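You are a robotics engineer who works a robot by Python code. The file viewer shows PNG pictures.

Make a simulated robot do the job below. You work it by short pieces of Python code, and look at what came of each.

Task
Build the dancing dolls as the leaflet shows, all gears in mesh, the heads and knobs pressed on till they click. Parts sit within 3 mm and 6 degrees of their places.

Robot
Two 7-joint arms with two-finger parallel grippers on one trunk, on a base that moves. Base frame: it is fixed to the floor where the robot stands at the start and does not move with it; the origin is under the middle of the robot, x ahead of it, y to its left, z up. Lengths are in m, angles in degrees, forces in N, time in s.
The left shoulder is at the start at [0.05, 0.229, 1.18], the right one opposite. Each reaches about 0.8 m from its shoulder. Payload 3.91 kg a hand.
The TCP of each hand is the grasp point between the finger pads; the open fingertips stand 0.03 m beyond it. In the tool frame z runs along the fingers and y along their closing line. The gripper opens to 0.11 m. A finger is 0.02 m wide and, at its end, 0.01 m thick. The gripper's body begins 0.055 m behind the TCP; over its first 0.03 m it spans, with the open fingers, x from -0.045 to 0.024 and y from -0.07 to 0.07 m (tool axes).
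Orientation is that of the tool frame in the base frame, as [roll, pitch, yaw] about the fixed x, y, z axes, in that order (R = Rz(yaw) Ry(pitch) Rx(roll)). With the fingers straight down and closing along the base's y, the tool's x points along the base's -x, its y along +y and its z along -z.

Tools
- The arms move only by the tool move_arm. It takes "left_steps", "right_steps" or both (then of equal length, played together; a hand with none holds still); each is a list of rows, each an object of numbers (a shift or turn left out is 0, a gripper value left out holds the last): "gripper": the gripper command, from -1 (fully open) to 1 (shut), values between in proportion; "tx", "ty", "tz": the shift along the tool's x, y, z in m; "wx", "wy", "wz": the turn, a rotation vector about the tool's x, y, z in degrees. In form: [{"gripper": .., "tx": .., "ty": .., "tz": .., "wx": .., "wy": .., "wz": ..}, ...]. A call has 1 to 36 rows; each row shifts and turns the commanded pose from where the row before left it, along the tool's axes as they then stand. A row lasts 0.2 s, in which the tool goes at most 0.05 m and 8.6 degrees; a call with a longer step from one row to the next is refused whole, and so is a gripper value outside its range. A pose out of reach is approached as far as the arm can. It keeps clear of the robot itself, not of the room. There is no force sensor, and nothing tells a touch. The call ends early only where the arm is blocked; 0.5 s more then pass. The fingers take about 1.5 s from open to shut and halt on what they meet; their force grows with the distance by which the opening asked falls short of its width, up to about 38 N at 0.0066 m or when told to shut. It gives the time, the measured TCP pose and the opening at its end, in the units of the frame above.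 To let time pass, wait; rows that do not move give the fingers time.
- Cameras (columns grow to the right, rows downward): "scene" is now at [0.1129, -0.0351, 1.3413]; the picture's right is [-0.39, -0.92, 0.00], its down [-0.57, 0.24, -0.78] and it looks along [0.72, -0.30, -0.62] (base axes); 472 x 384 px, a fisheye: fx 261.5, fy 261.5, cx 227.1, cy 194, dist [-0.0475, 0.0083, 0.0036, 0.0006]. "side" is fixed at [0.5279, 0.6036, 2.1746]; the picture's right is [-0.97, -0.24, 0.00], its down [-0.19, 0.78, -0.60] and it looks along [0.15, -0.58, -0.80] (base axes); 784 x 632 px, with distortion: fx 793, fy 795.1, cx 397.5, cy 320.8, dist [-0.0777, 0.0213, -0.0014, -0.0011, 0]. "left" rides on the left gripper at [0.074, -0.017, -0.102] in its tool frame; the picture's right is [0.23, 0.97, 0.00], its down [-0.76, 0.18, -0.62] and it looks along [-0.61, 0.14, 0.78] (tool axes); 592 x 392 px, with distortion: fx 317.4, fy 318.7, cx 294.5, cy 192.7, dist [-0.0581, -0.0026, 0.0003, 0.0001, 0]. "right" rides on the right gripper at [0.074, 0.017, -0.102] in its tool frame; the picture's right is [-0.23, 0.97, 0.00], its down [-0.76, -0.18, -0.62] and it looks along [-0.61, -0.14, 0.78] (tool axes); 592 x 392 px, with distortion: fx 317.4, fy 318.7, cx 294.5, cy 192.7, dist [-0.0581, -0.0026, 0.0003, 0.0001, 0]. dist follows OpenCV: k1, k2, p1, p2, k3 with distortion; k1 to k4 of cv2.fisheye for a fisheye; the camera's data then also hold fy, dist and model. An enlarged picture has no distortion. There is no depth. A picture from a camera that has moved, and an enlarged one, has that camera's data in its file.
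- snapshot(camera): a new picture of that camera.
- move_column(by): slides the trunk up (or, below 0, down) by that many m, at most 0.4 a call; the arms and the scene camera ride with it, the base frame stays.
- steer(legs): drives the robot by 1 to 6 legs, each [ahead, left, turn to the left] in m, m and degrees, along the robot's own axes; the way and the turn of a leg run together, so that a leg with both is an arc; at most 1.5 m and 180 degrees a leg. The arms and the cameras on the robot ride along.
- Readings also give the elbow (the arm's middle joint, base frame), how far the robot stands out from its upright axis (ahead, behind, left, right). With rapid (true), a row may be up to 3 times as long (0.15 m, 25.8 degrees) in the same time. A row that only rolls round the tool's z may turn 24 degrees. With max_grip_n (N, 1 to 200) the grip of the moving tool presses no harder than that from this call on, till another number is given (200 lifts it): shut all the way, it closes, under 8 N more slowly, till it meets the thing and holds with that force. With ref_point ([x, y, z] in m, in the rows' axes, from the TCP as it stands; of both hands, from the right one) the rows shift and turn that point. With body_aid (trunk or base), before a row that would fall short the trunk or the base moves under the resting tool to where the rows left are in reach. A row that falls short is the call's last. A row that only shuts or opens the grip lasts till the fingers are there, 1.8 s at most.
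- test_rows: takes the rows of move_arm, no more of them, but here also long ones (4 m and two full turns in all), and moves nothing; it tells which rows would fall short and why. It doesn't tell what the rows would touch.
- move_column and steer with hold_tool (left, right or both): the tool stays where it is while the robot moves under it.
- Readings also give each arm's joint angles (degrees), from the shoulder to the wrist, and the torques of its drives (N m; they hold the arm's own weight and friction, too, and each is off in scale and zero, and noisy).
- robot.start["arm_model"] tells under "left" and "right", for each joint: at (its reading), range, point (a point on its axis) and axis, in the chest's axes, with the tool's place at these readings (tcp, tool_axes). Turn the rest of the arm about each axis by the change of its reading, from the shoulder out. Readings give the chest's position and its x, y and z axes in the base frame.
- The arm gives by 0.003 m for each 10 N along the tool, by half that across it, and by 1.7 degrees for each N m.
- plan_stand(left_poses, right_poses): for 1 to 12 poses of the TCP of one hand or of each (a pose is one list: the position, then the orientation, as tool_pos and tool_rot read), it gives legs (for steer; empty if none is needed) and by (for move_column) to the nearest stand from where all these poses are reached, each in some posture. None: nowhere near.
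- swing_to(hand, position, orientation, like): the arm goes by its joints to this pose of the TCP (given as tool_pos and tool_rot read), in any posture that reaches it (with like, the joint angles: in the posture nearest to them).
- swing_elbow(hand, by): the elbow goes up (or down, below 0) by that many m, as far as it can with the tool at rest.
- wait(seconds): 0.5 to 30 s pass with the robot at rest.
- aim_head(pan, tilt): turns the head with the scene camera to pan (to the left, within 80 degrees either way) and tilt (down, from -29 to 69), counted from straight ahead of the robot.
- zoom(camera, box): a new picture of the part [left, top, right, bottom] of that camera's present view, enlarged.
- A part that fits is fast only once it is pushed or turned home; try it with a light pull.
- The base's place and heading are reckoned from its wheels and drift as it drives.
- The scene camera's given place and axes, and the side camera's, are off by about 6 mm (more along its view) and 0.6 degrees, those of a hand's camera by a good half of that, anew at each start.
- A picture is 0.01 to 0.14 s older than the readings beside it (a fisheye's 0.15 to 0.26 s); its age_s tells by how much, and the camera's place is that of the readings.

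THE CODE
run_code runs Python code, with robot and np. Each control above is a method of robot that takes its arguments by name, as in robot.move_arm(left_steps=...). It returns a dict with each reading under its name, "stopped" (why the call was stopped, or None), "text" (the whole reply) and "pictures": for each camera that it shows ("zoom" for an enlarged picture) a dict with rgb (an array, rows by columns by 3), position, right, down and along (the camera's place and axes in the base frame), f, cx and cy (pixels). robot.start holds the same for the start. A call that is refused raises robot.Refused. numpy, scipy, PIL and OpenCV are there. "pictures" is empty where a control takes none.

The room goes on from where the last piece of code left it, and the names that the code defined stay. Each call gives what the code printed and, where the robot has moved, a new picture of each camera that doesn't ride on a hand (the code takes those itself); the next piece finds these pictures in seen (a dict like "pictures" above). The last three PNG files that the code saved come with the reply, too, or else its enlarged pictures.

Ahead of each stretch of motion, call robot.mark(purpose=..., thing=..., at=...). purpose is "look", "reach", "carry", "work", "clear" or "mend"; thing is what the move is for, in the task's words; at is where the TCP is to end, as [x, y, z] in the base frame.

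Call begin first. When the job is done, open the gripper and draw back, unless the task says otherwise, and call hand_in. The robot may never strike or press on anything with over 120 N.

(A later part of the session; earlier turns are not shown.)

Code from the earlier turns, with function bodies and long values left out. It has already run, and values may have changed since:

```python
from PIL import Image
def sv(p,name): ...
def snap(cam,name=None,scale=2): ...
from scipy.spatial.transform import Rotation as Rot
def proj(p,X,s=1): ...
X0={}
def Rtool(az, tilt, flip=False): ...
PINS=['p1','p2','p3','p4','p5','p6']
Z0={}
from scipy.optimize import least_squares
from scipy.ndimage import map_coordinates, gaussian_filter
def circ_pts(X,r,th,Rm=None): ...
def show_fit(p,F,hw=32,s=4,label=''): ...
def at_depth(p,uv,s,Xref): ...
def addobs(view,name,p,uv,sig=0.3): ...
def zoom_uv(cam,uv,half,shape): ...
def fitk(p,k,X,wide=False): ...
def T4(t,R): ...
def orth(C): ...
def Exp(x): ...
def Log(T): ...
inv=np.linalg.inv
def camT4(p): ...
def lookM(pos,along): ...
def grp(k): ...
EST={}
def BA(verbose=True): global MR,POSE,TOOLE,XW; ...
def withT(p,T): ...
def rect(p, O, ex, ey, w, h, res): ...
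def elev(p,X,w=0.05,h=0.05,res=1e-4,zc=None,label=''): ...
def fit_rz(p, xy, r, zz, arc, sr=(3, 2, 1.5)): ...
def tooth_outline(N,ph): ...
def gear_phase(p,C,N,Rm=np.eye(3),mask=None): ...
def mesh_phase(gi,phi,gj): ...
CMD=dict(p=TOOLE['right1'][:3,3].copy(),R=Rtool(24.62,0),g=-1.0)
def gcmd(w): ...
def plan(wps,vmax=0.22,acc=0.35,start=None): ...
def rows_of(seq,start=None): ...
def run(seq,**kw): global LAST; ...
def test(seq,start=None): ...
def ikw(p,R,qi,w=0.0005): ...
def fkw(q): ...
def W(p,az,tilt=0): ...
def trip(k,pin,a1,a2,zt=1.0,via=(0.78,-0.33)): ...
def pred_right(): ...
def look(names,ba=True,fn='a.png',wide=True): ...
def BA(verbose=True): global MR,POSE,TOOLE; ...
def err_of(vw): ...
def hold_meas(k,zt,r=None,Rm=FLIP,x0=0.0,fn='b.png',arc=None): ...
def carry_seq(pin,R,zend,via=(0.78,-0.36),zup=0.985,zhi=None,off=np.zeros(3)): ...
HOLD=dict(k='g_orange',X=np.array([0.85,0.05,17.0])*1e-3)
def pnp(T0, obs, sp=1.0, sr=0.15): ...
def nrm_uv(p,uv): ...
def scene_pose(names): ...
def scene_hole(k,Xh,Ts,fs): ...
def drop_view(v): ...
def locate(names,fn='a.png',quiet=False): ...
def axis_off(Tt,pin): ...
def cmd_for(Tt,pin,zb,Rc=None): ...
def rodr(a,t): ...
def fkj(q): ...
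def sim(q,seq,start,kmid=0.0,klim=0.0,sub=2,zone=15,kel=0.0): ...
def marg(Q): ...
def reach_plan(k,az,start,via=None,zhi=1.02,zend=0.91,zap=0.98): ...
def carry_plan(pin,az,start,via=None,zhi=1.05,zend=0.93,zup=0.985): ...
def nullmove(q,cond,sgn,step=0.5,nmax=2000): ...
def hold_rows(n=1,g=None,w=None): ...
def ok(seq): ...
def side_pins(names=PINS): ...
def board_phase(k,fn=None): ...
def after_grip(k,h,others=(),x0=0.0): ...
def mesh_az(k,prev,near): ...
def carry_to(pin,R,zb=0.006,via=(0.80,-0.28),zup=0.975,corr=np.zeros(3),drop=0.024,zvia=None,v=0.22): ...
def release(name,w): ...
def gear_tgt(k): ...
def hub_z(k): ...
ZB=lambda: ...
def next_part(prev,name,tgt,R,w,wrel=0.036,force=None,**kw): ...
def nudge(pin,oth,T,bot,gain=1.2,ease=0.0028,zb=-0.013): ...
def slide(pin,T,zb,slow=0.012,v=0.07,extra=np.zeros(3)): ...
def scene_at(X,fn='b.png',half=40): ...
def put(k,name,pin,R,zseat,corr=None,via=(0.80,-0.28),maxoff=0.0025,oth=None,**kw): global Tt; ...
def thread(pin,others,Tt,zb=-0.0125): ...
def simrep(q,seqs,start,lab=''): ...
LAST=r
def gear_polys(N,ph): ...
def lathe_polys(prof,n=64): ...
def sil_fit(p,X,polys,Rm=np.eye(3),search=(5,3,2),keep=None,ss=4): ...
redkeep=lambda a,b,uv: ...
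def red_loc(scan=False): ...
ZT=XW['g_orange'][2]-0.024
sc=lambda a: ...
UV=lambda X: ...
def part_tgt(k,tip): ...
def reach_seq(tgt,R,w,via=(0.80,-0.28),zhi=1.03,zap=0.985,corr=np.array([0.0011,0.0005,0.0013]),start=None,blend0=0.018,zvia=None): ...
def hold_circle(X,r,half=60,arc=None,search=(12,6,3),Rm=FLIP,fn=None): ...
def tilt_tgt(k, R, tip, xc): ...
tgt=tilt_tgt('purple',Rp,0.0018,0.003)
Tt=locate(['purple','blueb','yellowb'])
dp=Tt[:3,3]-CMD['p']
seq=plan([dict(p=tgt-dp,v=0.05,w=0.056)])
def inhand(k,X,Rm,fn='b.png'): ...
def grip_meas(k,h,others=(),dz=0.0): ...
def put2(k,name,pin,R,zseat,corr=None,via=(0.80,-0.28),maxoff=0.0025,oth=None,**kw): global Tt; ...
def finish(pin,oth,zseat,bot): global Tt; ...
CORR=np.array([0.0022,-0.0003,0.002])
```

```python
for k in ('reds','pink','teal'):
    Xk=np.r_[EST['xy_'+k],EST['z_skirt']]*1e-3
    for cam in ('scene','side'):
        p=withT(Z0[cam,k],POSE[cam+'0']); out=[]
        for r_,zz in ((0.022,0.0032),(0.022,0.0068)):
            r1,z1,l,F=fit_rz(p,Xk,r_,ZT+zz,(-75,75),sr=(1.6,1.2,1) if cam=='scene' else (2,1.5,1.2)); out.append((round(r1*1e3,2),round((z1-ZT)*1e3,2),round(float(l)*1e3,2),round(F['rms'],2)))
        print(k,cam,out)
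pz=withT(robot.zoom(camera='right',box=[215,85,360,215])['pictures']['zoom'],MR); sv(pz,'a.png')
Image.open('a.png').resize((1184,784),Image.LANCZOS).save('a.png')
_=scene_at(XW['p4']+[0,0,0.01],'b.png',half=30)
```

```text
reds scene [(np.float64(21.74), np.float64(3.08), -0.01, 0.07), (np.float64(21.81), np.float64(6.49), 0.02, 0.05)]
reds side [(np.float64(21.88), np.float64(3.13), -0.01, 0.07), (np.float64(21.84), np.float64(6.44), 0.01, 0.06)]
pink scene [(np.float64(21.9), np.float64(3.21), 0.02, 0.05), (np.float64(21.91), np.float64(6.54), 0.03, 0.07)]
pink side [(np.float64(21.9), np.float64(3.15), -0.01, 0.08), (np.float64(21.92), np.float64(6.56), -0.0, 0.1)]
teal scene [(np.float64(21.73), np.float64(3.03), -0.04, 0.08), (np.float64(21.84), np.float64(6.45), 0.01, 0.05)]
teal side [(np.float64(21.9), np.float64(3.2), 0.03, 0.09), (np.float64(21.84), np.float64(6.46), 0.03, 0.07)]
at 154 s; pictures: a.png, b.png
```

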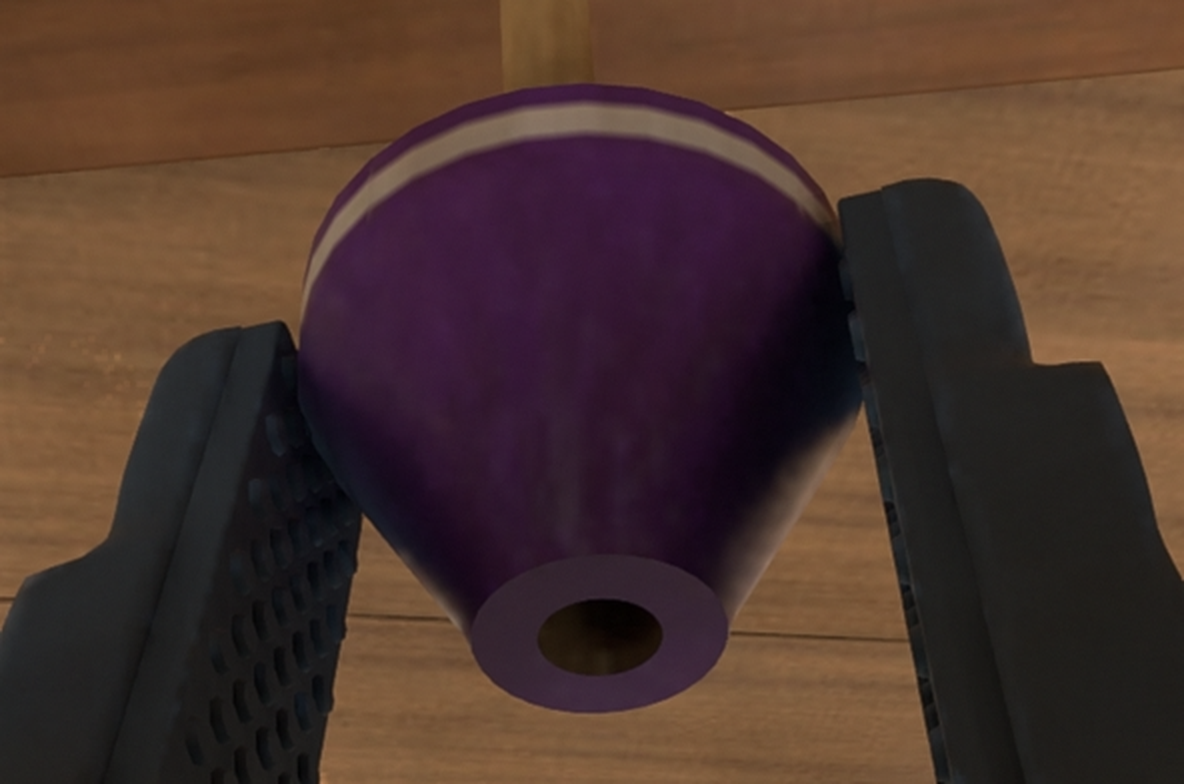

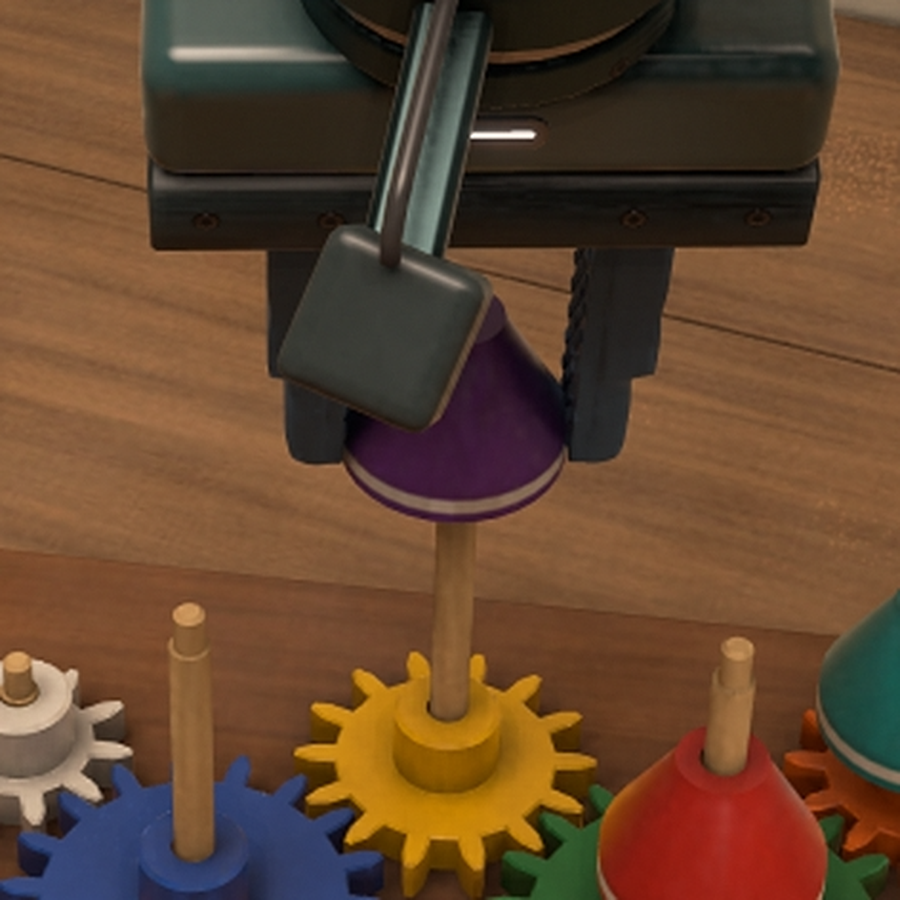

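```python
def edge_search(img,uv,nr,sr):
    ts=np.arange(-sr-0.25,sr+0.26,0.25); pts=uv[:,None]+ts[None,:,None]*nr[:,None]
    prof=np.stack([map_coordinates(img[...,k],[pts[...,1],pts[...,0]],order=1,mode='nearest') for k in range(3)],-1)
    g=np.linalg.norm(prof[:,2:]-prof[:,:-2],axis=-1); i=np.clip(g.argmax(1),1,g.shape[1]-2); j=np.arange(len(uv))
    a,b,cc=g[j,i-1],g[j,i],g[j,i+1]; d=ts[1:-1][i]+np.clip(0.5*(a-cc)/np.minimum(a-2*b+cc,-1e-6),-1,1)*0.25
    return uv+d[:,None]*nr,b
def rings_fit(p,X,Rm,rings,search=(6,4,2,1.5),fn=None,sig_y=None,sig_tilt=3.0):
    """pose (top centre X, axes Rm) of a turned part from rings (r, z below top, arc about the side facing the camera)"""
    img=gaussian_filter(p['rgb'].astype(float),(0.7,0.7,0)); X=np.array(X,float); Rm=Rm.copy(); c=p['position']
    def pts(X,Rm,th_,d=0.0): return np.vstack([circ_pts(X+Rm[:,2]*zz,r_,t+d,Rm) for (r_,zz,_),t in zip(rings,th_)])
    R00=Rm.copy()
    for sr in search:
        dl=Rm.T@(c-X); a0=np.arctan2(dl[1],dl[0]); th_=[a0+np.radians(np.linspace(a[0],a[1],80)) for _,_,a in rings]
        uv=proj(p,pts(X,Rm,th_)); tg=proj(p,pts(X,Rm,th_,0.01))-uv; nr=np.stack([tg[:,1],-tg[:,0]],1); nr/=np.linalg.norm(nr,axis=1)[:,None]
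        e,b=edge_search(img,uv,nr,sr)
        up=lambda x:(X+x[:3]*1e-3,Rm@Rot.from_rotvec(np.radians([x[3],x[4],0])).as_matrix())
        def f(x):
            X_,R_=up(x); return np.r_[((proj(p,pts(X_,R_,th_))-e)*nr).sum(1),np.degrees(np.cross(R00[:,2],R_[:,2]))/sig_tilt]
        s=least_squares(f,np.zeros(5),loss='cauchy',f_scale=0.5 if sr<4 else 1.5); X,Rm=up(s.x)
    res=np.abs(s.fun[:-3]).reshape(len(rings),-1)
    if fn:
        cv=proj(p,pts(X,Rm,th_)); hw=int(max(np.ptp(cv[:,0]),np.ptp(cv[:,1]))*0.6); show_fit(p,dict(uv=(cv.min(0)+cv.max(0))/2,curve=cv),hw,400/hw).save(fn)
    print('rings rms',np.round(np.median(res,1),2),'top',np.round(X*1e3,2),'turned by',np.round(np.degrees(np.cross(R00[:,2],Rm[:,2])),2)); return X,Rm
SKR=[(0.0044,0,(-180,176)),(0.009,0,(-180,176)),(0.02188,-0.0275,(-72,72)),(0.02188,-0.03082,(-60,60))]
X,Rm=rings_fit(pz,HOLD['X']+[-0.0001,0.0002,-0.0008],HOLD['Rm'],SKR,fn='a.png')
X,Rm=rings_fit(pz,X,Rm,SKR,fn='a.png',search=(3,2,1.5))
HOLD.update(X=X,Rm=Rm,ax=-Rm[:,2]); _=axis_off(Tt,'p4')
```

```text
rings rms [0.19 0.16 0.18 0.21] top [-5.32  0.01  2.32] turned by [ 0.02 -1.11 -0.  ]
rings rms [0.19 0.16 0.19 0.21] top [-5.32  0.01  2.32] turned by [-0. -0.  0.]
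  top - pin [ 1.58  0.88 39.65] bottom - pin [2.37 0.98 5.66]
at 154 s; pictures: a.png
```

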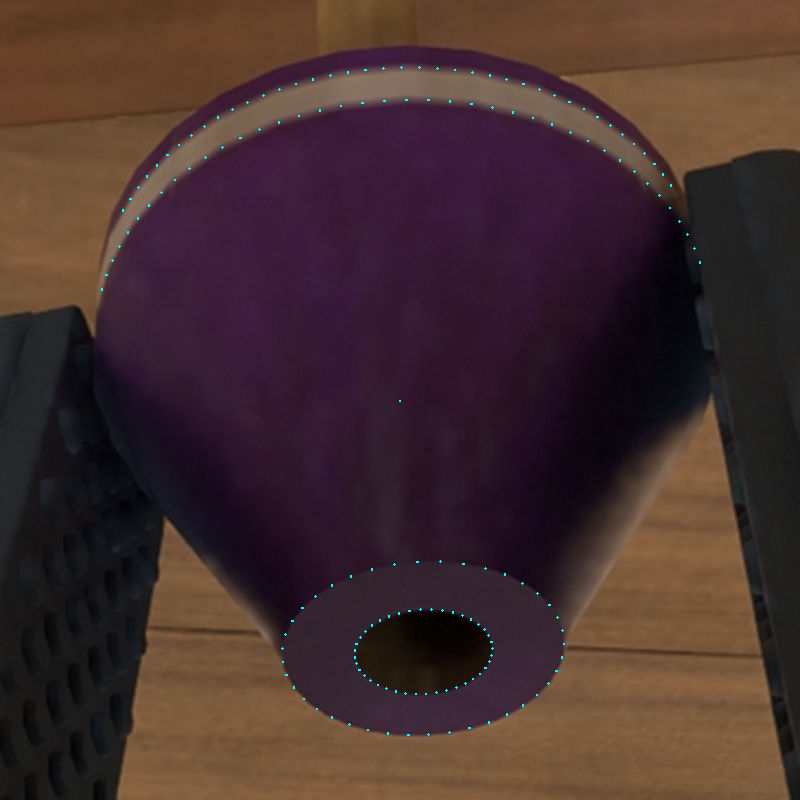

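```python
def upright(Tt):
    a=Tt[:3,:3]@HOLD['ax']; w=np.cross(a,[0,0,-1.]); print('lean deg',np.round(np.degrees(w),2)); return Rot.from_rotvec(w)*CMD['R']
def skirt_pose(fn='b.png'):
    pz=withT(robot.zoom(camera='right',box=[215,85,360,215])['pictures']['zoom'],MR)
    X,Rm=rings_fit(pz,HOLD['X'],HOLD['Rm'],SKR,fn=fn); HOLD.update(X=X,Rm=Rm,ax=-Rm[:,2])
Rc=upright(Tt); a=cmd_for(Tt,'p4',0.003,Rc); b=cmd_for(Tt,'p4',-0.003,Rc); print(a-CMD['p'])
run(plan([dict(p=a,R=Rc,v=0.015,blend=0.001),dict(p=b,v=0.018)]))
oth=['p2','p3','p5','p6']; Tt=locate(oth); skirt_pose(); top,bot=axis_off(Tt,'p4')
```

```text
lean deg [-0.16  1.34  0.  ]
[-0.0016 -0.0009 -0.0025]
t 155.3 rows 3 stopped None pos [0.9078 0.0251 1.0058] read-cmd mm [ 2.4 -1.1  0.8] rot [ 0.01 -0.25 -0.12] w 0.0416
  q [63.6, 41.2, -61.5, 92.3, 57.7, -94.7, 64.3] tau [12.91, 0.83, 6.28, 1.19, -0.29, 0.24, -0.08] chest [0.314, 0.0217, 1.2436] elbow [0.7356, -0.245, 1.1447]
locate ['p2', 'p3', 'p5', 'p6'] shift [-0.33  0.23 -0.81 -0.02 -0.    0.03] res [ 0.4  0.1 -0.1  0.1  0.2  0.1 -0.4  0. ] 
  tool-cmd [ 1.89 -0.62  1.71] rot-cmd [ 0.09 -0.22 -0.14]
rings rms [0.2  0.16 0.28 0.19] top [-5.3   0.02  2.28] turned by [ 0.01 -0.04 -0.  ]
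  top - pin [-0.89 -1.22 31.11] bottom - pin [-0.83 -1.15 -2.89]
at 155 s; pictures: scene, side, a.png, b.png
```

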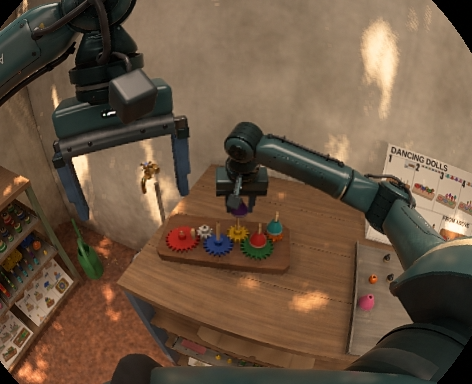

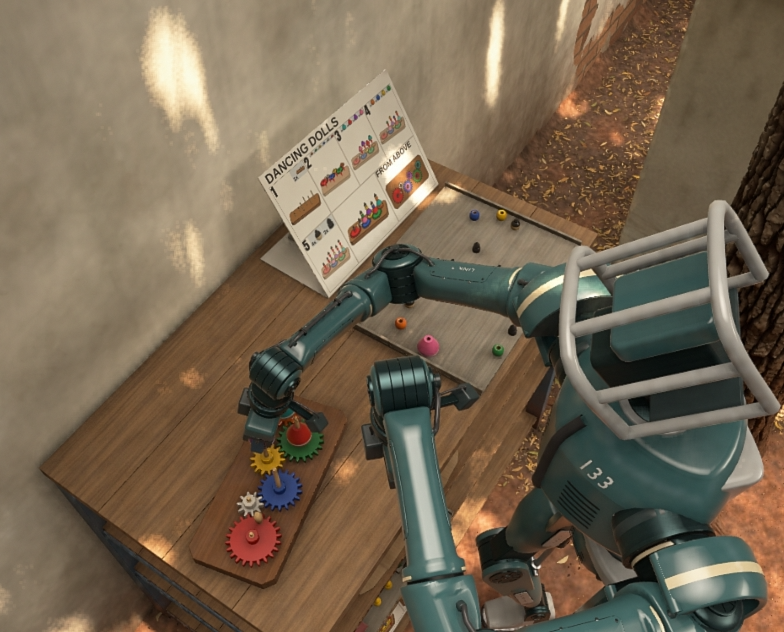

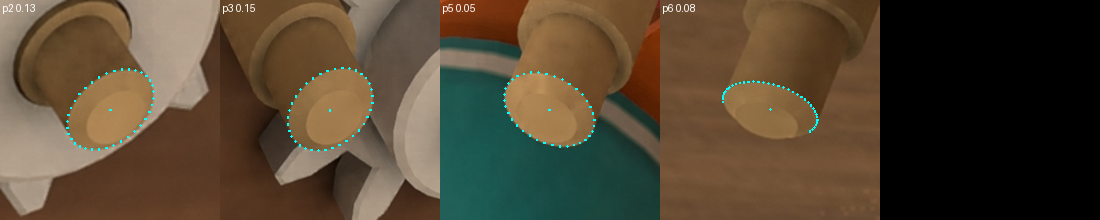

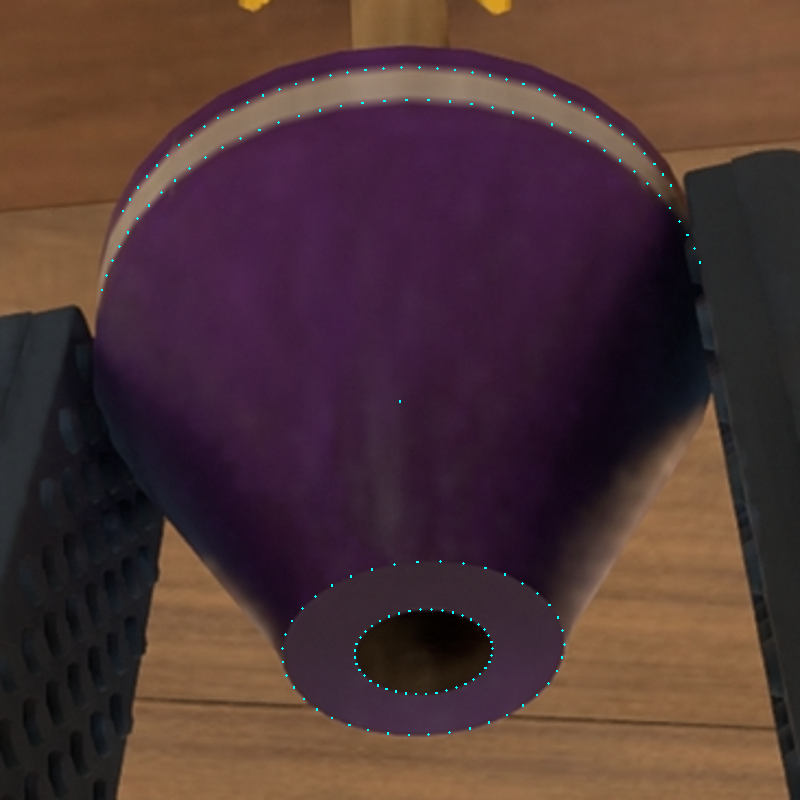

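```python
TYP=np.array([0.00205,-0.00035])
def blendT(T,w=0.5):
    T=T.copy(); T[:2,3]=(1-w)*T[:2,3]+w*(CMD['p'][:2]+TYP); return T
Tt,bot,good=thread('p4',oth,blendT(Tt,0.4),zb=-0.0122)
if good:
    Tt,bot=slide('p4',Tt,-0.0636); snap('right','c.png'); _=scene_at(XW['p4']+[0,0,-0.04])
```

```text
top - pin [-0.83 -1.11 31.11] bottom - pin [-0.77 -1.05 -2.89]
t 156.1 rows 3 stopped None pos [0.9074 0.0275 0.9977] read-cmd mm [1.2 0.3 2. ] rot [ 0.01 -0.35 -0.12] w 0.0416
  q [62.7, 40.9, -61.9, 91.8, 56.9, -93.6, 64.3] tau [12.82, 0.47, 6.34, 1.65, 0.05, 0.14, -0.09] chest [0.3142, 0.0216, 1.2436] elbow [0.7343, -0.2442, 1.1394]
locate ['p2', 'p3', 'p5', 'p6'] shift [ 0.07 -0.54  0.21 -0.01 -0.01  0.03] res [ 0.2  0.1 -0.4  0.1  0.3 -0.2 -0.4 -0.1] 
  tool-cmd [ 1.41 -0.54  1.51] rot-cmd [ 0.08 -0.35 -0.14]
  top - pin [-0.6  -0.1  21.61] bottom - pin [ -0.47  -0.04 -12.39]
t 157.9 rows 7 stopped None pos [0.9065 0.0262 0.9477] read-cmd mm [-0.1 -1.   3.2] rot [-0.   -0.05 -0.12] w 0.0416
  q [58.8, 40.1, -64.7, 88.6, 54.2, -87.2, 64.1] tau [11.47, 1.57, 5.18, 1.97, 0.12, 0.16, -0.01] chest [0.3132, 0.021, 1.2447] elbow [0.7283, -0.2457, 1.1241]
  top - pin [ -1.45  -0.56 -28.17] bottom - pin [ -1.51  -0.55 -62.17]
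at 158 s; pictures: scene, side, a.png, c.png, b.png
```

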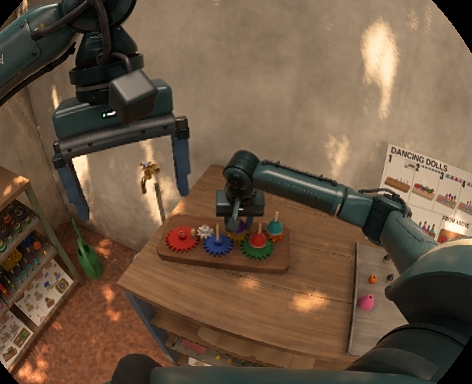

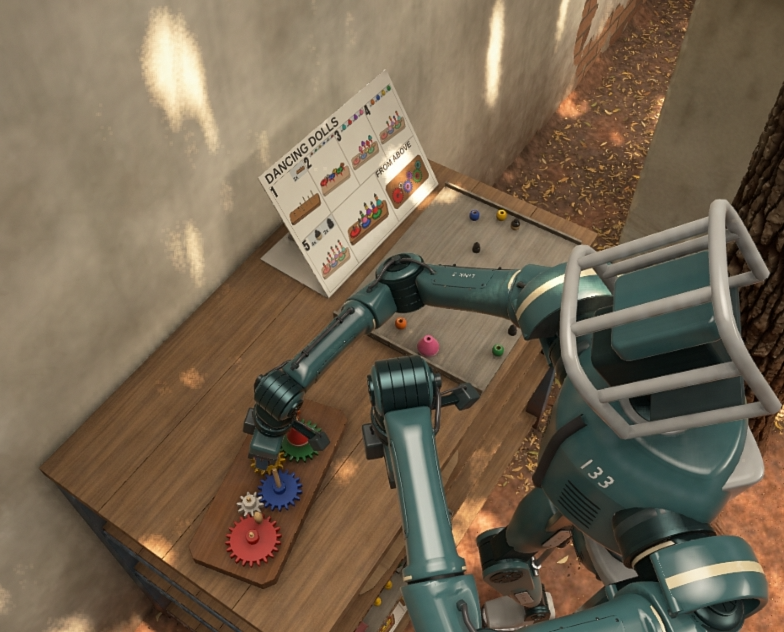

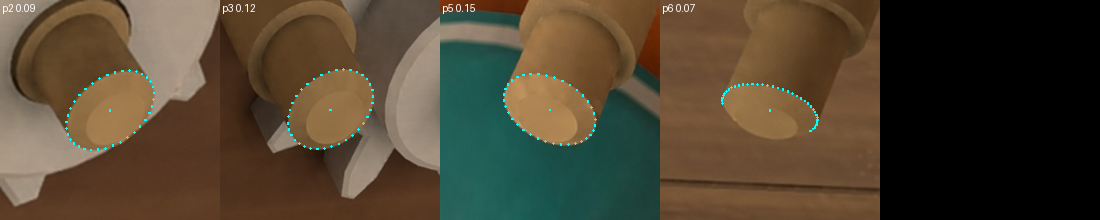

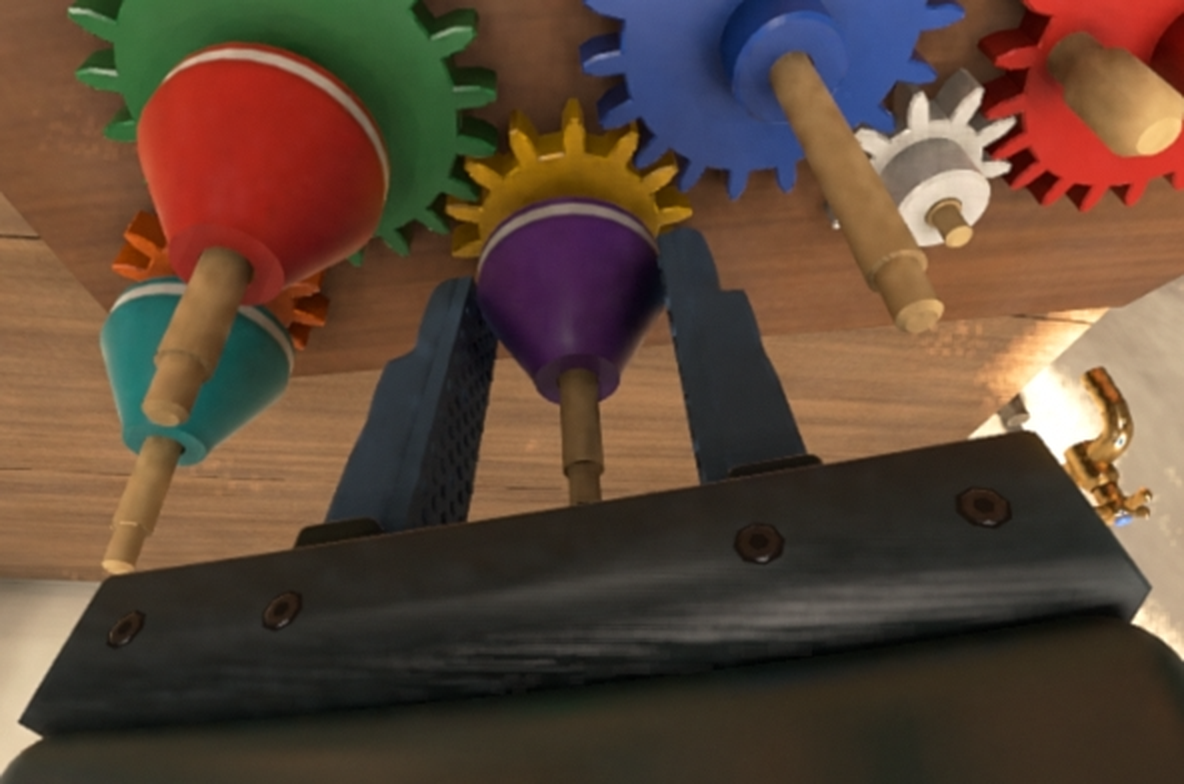

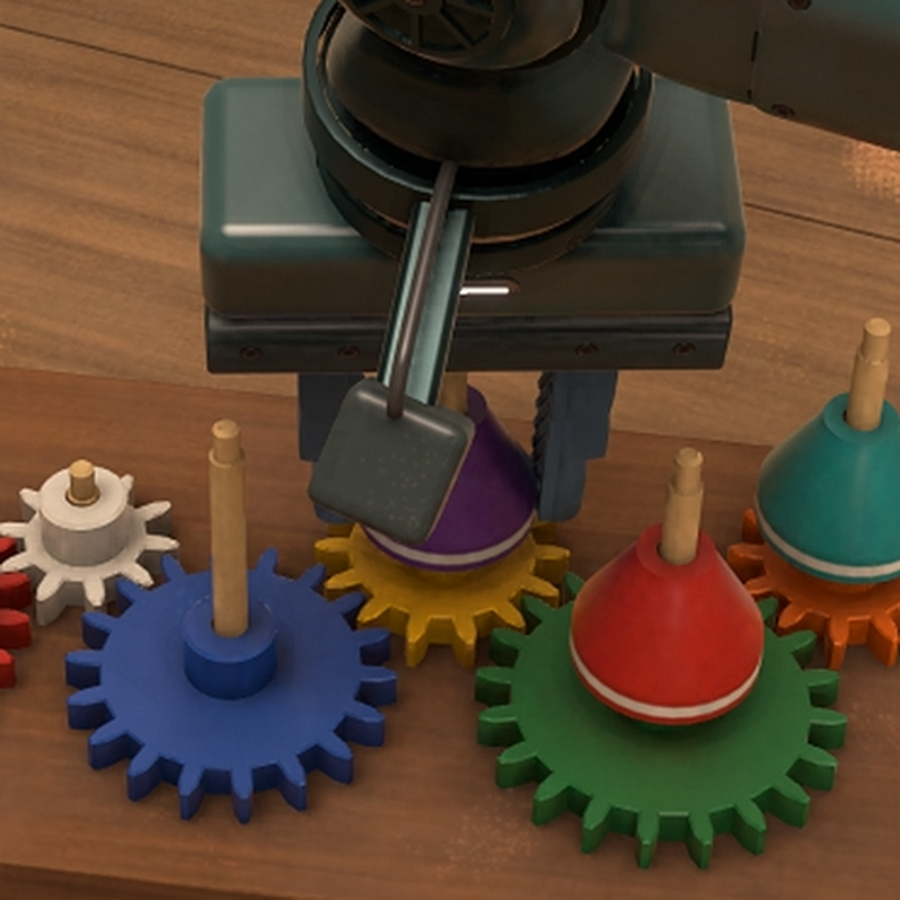

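```python
next_part('purple skirt','pink skirt',part_tgt('pink',0.0021),Rtool(60,0),0.058,wrel=0.053,via=None,zhi=1.028,corr=np.array([0.0015,-0.0003,0.0024]))
def inhand(k,X,Rm,fn='b.png'):
    kind=grp(k)
    if kind=='skirt':
        a=hold_circle(X,0.0044,half=50,search=(20,8,4),Rm=Rm)
        pz=withT(robot.zoom(camera='right',box=[215,85,360,215])['pictures']['zoom'],MR); X,Rm=rings_fit(pz,a,Rm,SKR,fn=fn,sig_tilt=1.0); return X,Rm
def grip_meas(k,h,others=(),dz=0.0):
    Tt=locate(list(others),fn=None) if others else pred_right()[1]
    Rm=Tt[:3,:3].T; X=(inv(Tt)@np.r_[XW.get(k,X0[k])+[0,0,dz],1])[:3]; X[1]=0; print('tool-cmd',np.round((Tt[:3,3]-CMD['p'])*1e3,2),'expected',np.round(X*1e3,2))
    X,Rm=inhand(k,X,Rm); HOLD.clear(); HOLD.update(k=k,X=X,h=h,ax=-Rm[:,2],Rm=Rm); print('in hand',np.round(HOLD['X']*1e3,2),HOLD['ax'])
grip_meas('pink',0.034,['orangeb','greenb']); snap('right','c.png'); _=scene_at(XW['p4']+[0,-0.02,-0.04],'a.png')
```

```text
t 158.7 rows 1 stopped None pos [0.9093 0.0257 0.946 ] read-cmd mm [ 2.7 -1.5  1.5] rot [-0.   -0.05 -0.12] w 0.0529
  q [58.7, 40.1, -64.8, 88.6, 54.1, -87.1, 64.2] tau [13.3, 1.62, 6.36, 2.06, -0.18, 0.21, -0.08] chest [0.3136, 0.0211, 1.2446] elbow [0.7284, -0.2429, 1.1219]
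t 164.0 rows 21 stopped None pos [ 0.6906 -0.2963  0.898 ] read-cmd mm [ 1.3 -1.2  0.5] rot [ 0.   0.  -0.1] w 0.0417
  q [36.6, 105.4, -82.6, 125.9, 71.5, -46.7, -6.6] tau [0.74, 8.59, 4.21, 0.73, -0.08, 0.18, -0.04] chest [0.3136, 0.0231, 1.2458] elbow [0.5488, -0.4572, 1.2984]
locate ['orangeb'] shift [-1.02  0.2  -0.49  0.01 -0.   -0.02] res [0.2 0.4] 
  tool-cmd [ 2.15 -0.74  0.83] rot-cmd [ 0.05 -0.   -0.11]
tool-cmd [ 2.15 -0.74  0.83] expected [-0.06  0.   -3.4 ]
circle r 0.0044 -> [-0.29  0.04 -3.43] rms 0.08
rings rms [0.14 0.16 0.27 0.15] top [-0.01  0.07 -3.8 ] turned by [0.   0.24 0.  ]
in hand [-0.01  0.07 -3.8 ] [ 0.0049 -0.0004  1.    ]
at 164 s; pictures: scene, side, b.png, c.png, a.png
```

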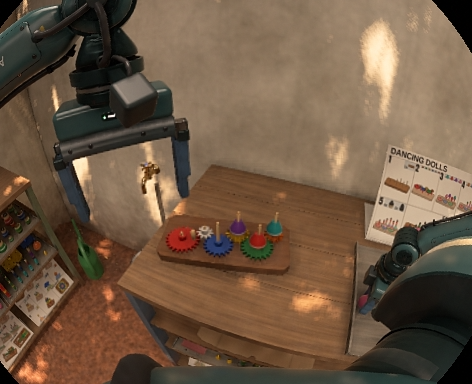

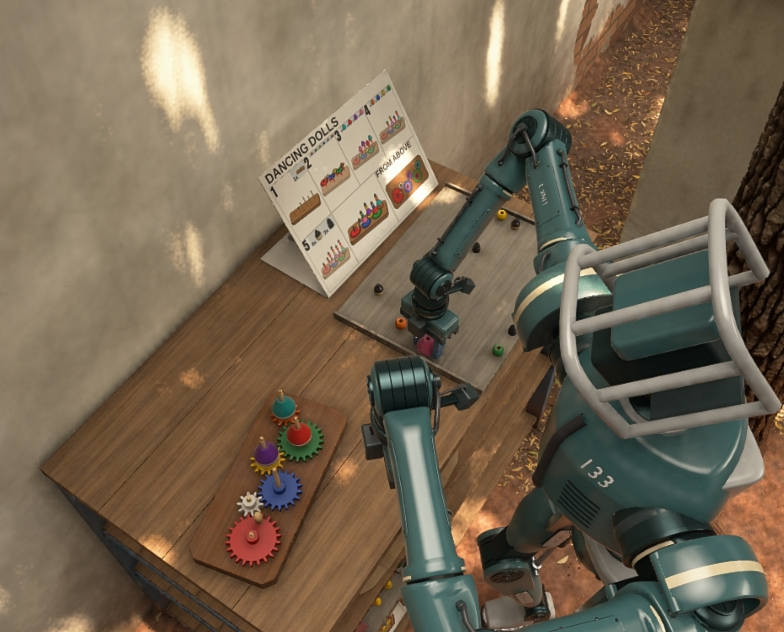

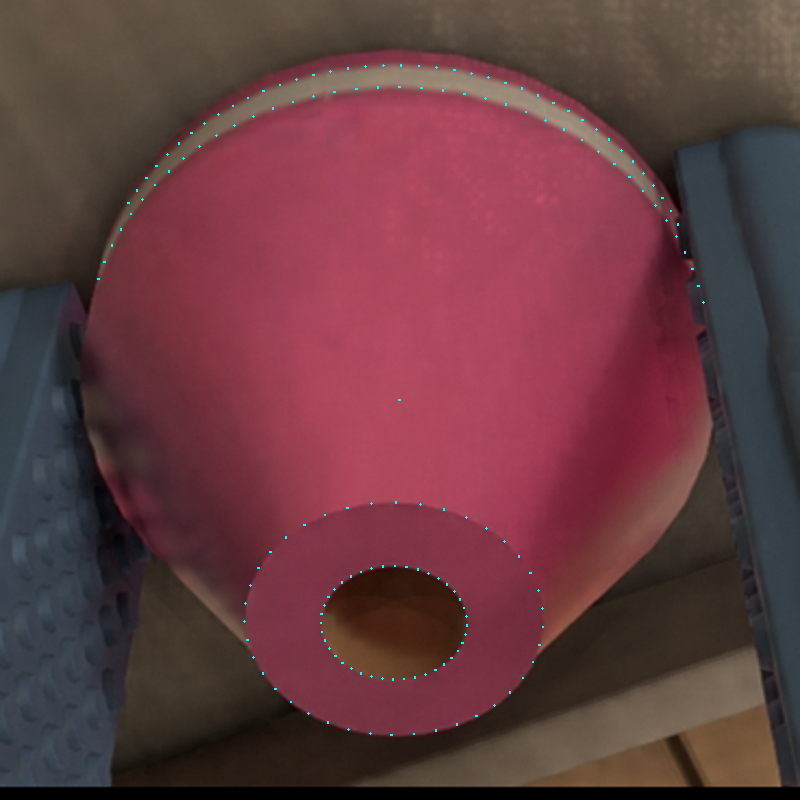

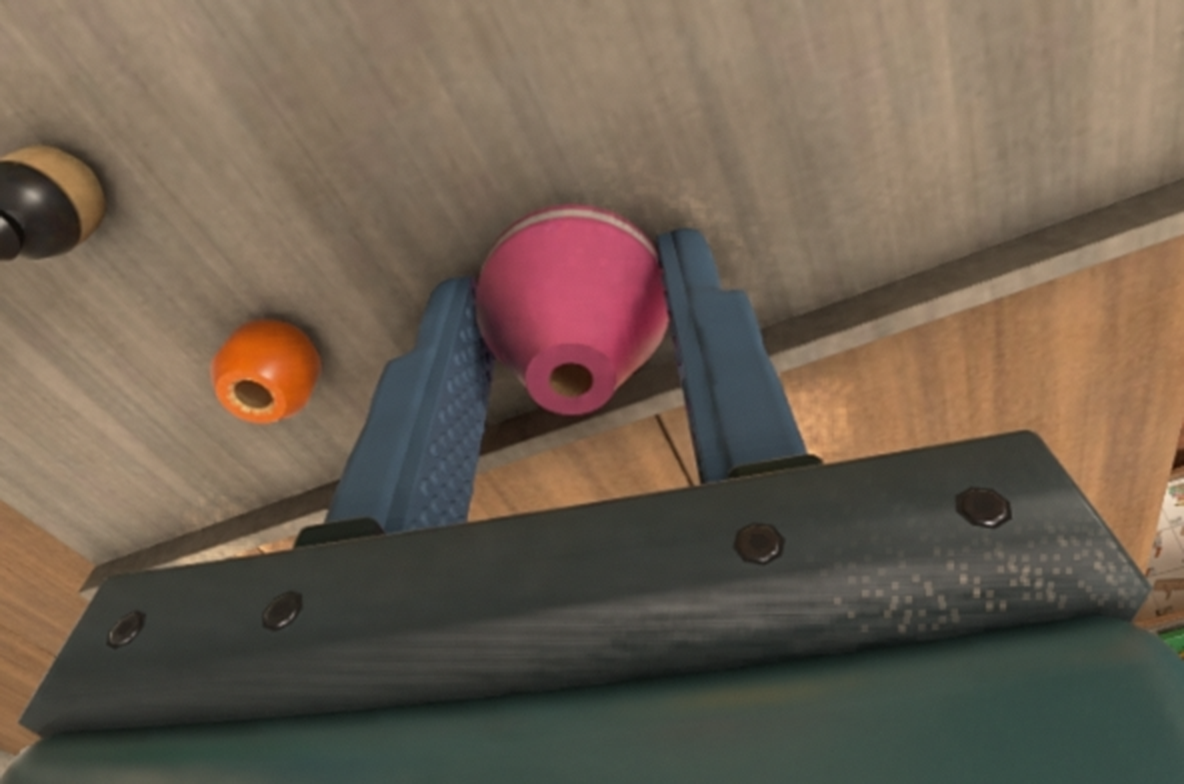

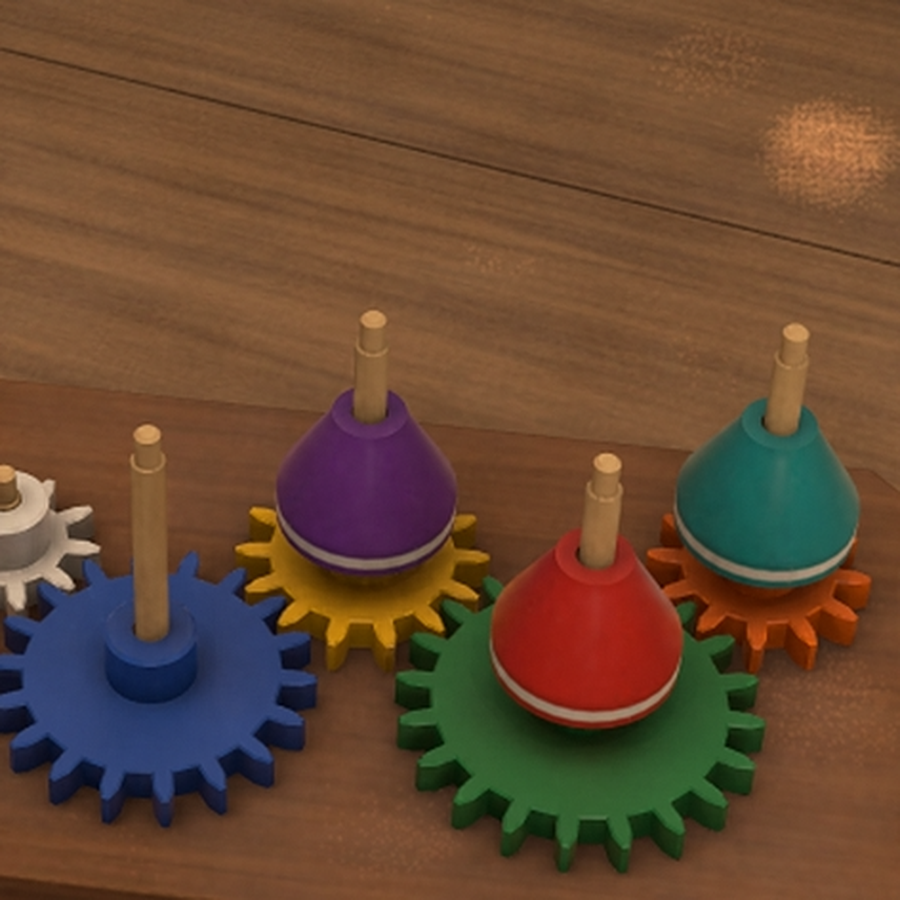

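```python
def put2(k,name,pin,R,zseat,corr=None,via=(0.80,-0.28),maxoff=0.0025,oth=None,**kw):
    global Tt
    seq=carry_to(pin,R,corr=CORR if corr is None else corr,via=via,**kw); assert ok(seq)
    robot.mark(purpose='carry',thing=name,at=[float(a) for a in XW[pin]+[0,0,zseat]-R.apply(HOLD['X']+HOLD['ax']*HOLD['h'])])
    run(seq); oth=oth or [a for a in PINS if a!=pin]
    if LAST['right_gripper_width']<0.01: print('HALT: empty'); snap('right','c.png'); return False
    Tt=locate(oth); Xn,Rn=inhand(k,HOLD['X'],HOLD['Rm'])
    mv=np.linalg.norm(Xn-HOLD['X']); tl=np.degrees(np.linalg.norm(np.cross(Rn[:,2],HOLD['Rm'][:,2]))); print('moved in hand',round(mv*1e3,2),'turned',round(tl,2))
    HOLD.update(X=Xn,Rm=Rn,ax=-Rn[:,2]); top,bot=axis_off(Tt,pin)
    if mv>0.0008 or tl>0.8 or np.linalg.norm(bot[:2])>maxoff: print('HALT at hover'); snap('right','c.png'); return False
    return finish(pin,oth,zseat,bot)
def finish(pin,oth,zseat,bot):
    global Tt
    if np.linalg.norm(bot[:2])>0.0009:
        a=cmd_for(blendT(Tt,0.4),pin,0.002); b=cmd_for(blendT(Tt,0.4),pin,-0.003)
        run(plan([dict(p=a,v=0.02,blend=0.001),dict(p=b,v=0.02)])); Tt=locate(oth); top,bot=axis_off(Tt,pin)
    Tt,bot,good=thread(pin,oth,blendT(Tt,0.4),zb=-0.0122)
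    if not good: print('HALT at shoulder'); return False
    Tt,bot=slide(pin,Tt,zseat); snap('right','c.png'); scene_at(XW[pin]+[0,0,zseat+0.025]); return True
CORR=np.array([0.0022,-0.0002,0.0018])
put2('pink','pink skirt','p3',Rtool(0,0),-0.0636,via=None,zup=1.01,oth=['p1','p2','p4','p5','p6'])
```

```text
t 167.9 rows 19 stopped None pos [0.8731 0.0751 1.0119] read-cmd mm [ 1.4 -2.   2.8] rot [-0.2 -0.1  0.3] w 0.0417
  q [70.6, 32.5, -67.5, 82.5, 72.0, -99.2, 69.6] tau [14.14, -0.07, 6.34, 1.68, -0.1, 0.19, -0.02] chest [0.3141, 0.0229, 1.2442] elbow [0.7506, -0.1976, 1.1596]
locate ['p1', 'p5', 'p6'] shift [ 0.26  0.91  0.08 -0.04  0.    0.03] res [ 0.3  0.   0.4  0.1 -0.4 -0.3] 
  tool-cmd [ 1.16 -0.8   3.28] rot-cmd [-0.14 -0.04  0.27]
circle r 0.0044 -> [-0.3   0.02 -3.41] rms 0.08
rings rms [0.15 0.14 0.24 0.15] top [-0.14  0.02 -3.6 ] turned by [-0.06  0.13  0.  ]
moved in hand 0.24 turned 0.14
  top - pin [-0.74 -0.62 41.29] bottom - pin [-0.96 -0.68  7.29]
t 169.5 rows 3 stopped None pos [0.8721 0.0762 0.9996] read-cmd mm [-0.2 -1.4  0.8] rot [-0.1 -0.1  0.3] w 0.0417
  q [69.5, 32.5, -67.8, 82.0, 71.2, -98.0, 69.2] tau [14.14, 0.73, 6.56, 1.21, 0.03, 0.22, -0.11] chest [0.314, 0.0229, 1.2442] elbow [0.7486, -0.1939, 1.1537]
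locate ['p1', 'p5', 'p6'] shift [-0.71 -0.15  0.07  0.01 -0.01  0.01] res [-0.1  0.1  0.4  0.3 -0.3 -0.2] 
  tool-cmd [ 0.82 -1.41  1.42] rot-cmd [-0.11 -0.02  0.25]
  top - pin [-0.48 -0.74 29.14] bottom - pin [-0.71 -0.78 -4.86]
  top - pin [ 0.01 -0.31 29.14] bottom - pin [-0.22 -0.36 -4.86]
t 170.5 rows 3 stopped None pos [0.8732 0.0778 0.9948] read-cmd mm [ 0.7 -0.2  3.3] rot [-0.1 -0.1  0.2] w 0.0417
  q [68.9, 32.2, -68.0, 81.6, 70.7, -97.3, 69.0] tau [14.16, 0.49, 6.5, 1.41, -0.05, 0.17, -0.08] chest [0.314, 0.023, 1.2442] elbow [0.7509, -0.1938, 1.1531]
locate ['p1', 'p5', 'p6'] shift [-0.25 -0.65  1.   -0.    0.01  0.02] res [-0.4  0.   0.2  0.3 -0.  -0.6] 
  tool-cmd [ 1.26 -0.92  2.45] rot-cmd [-0.14 -0.04  0.2 ]
  top - pin [ 0.18  0.11 22.83] bottom - pin [ -0.04   0.05 -11.17]
t 172.2 rows 7 stopped None pos [0.8741 0.0775 0.9426] read-cmd mm [ 1.5 -0.4  3.6] rot [-0.1 -0.1  0.3] w 0.0417
  q [65.0, 31.4, -70.8, 78.4, 68.1, -91.0, 67.6] tau [12.97, -0.01, 5.62, 1.47, -0.06, 0.42, -0.05] chest [0.3131, 0.0218, 1.2454] elbow [0.7449, -0.1921, 1.1349]
  top - pin [ -0.13   0.64 -28.77] bottom - pin [ -0.35   0.65 -62.77]
at 172 s; pictures: scene, side, a.png, c.png, b.png
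```

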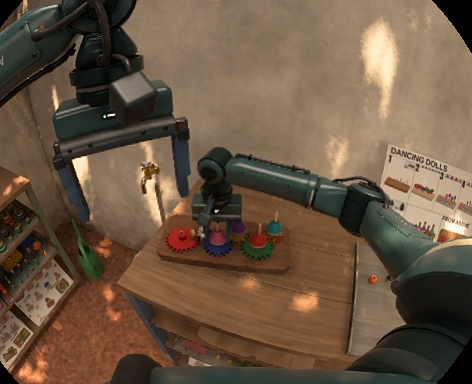

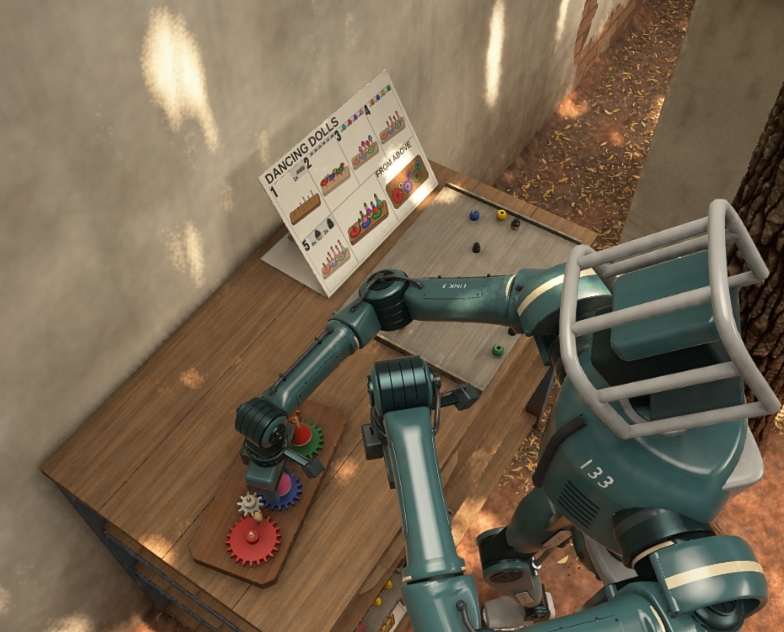

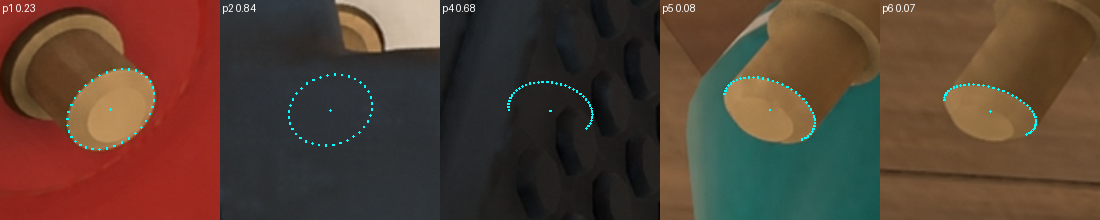

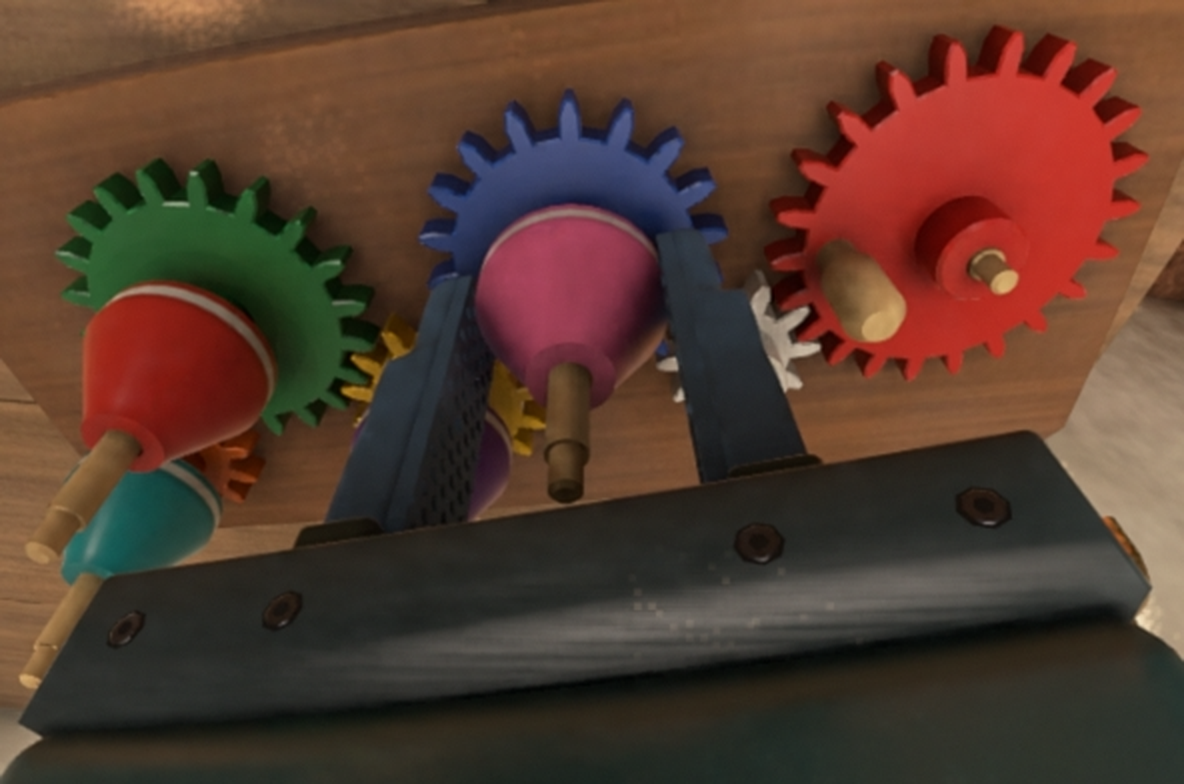

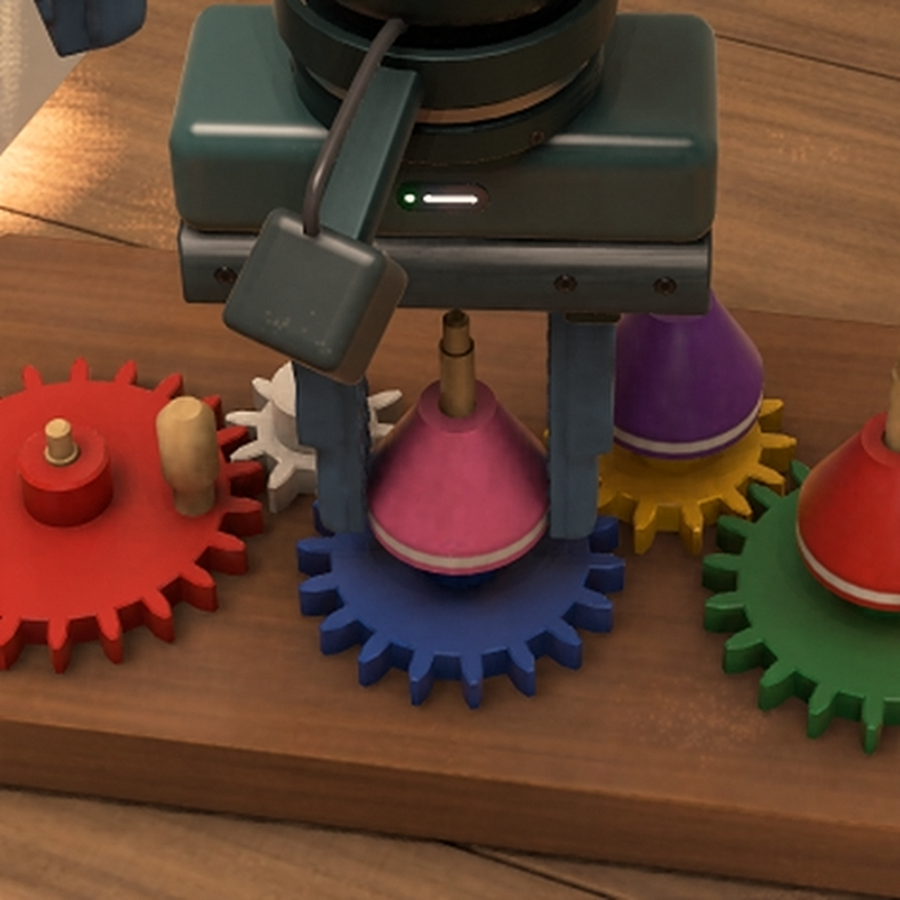

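```python
BOD=[(0.008,0,(-180,176)),(0.0044,-0.001,(-180,176))]
_inh_sk=inhand
def inhand(k,X,Rm,fn='b.png'):
    if grp(k)=='skirt': return _inh_sk(k,X,Rm,fn)
    a=hold_circle(X-Rm[:,2]*0.001,0.0044,half=50,search=(20,8,4),Rm=Rm)+Rm[:,2]*0.001
    full=snap('right'); pz=withT(zoom_uv('right',proj(withT(full,MR),a)[0],50,full['rgb'].shape),MR)
    return rings_fit(pz,a,Rm,BOD,fn=fn,sig_tilt=0.15,search=(4,2,1.5))
next_part('pink skirt','orange body',part_tgt('orangeb',0.0036),Rtool(8,0),0.038,wrel=0.053,via=None,zhi=1.025,corr=np.array([0.002,-0.0006,0.0016]))
grip_meas('orangeb',0.020,[],dz=0.001); snap('right','c.png'); _=scene_at(XW['p4']+[0,0.0,-0.04],'a.png',half=50)
```

```text
t 172.8 rows 1 stopped None pos [0.874  0.0769 0.941 ] read-cmd mm [ 1.4 -1.   2. ] rot [-0.1 -0.1  0.3] w 0.0529
  q [64.9, 31.4, -70.8, 78.4, 68.0, -90.9, 67.6] tau [14.13, 0.38, 6.55, 1.84, -0.02, 0.13, -0.04] chest [0.3134, 0.0218, 1.2454] elbow [0.7458, -0.1904, 1.134]
t 178.0 rows 21 stopped None pos [ 0.7574 -0.3371  0.8995] read-cmd mm [ 2.1 -2.1 -0.3] rot [-0.07 -0.21  0.2 ] w 0.0218
  q [43.7, 101.7, -82.6, 110.6, 84.0, -51.1, 28.1] tau [2.12, 8.28, 5.15, -0.32, -0.03, 0.17, -0.04] chest [0.3139, 0.0221, 1.2463] elbow [0.5579, -0.4578, 1.2825]
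tool-cmd [ 2.09 -1.46  0.1 ] expected [ 0.01  0.   12.12]
circle r 0.0044 -> [-0.14  0.06 12.97] rms 0.1
rings rms [0.22 0.18] top [-0.04  0.1  11.82] turned by [ 0.21  0.   -0.  ]
in hand [-0.04  0.1  11.82] [ 0.0031 -0.0026  1.    ]
at 178 s; pictures: scene, side, b.png, c.png, a.png
```

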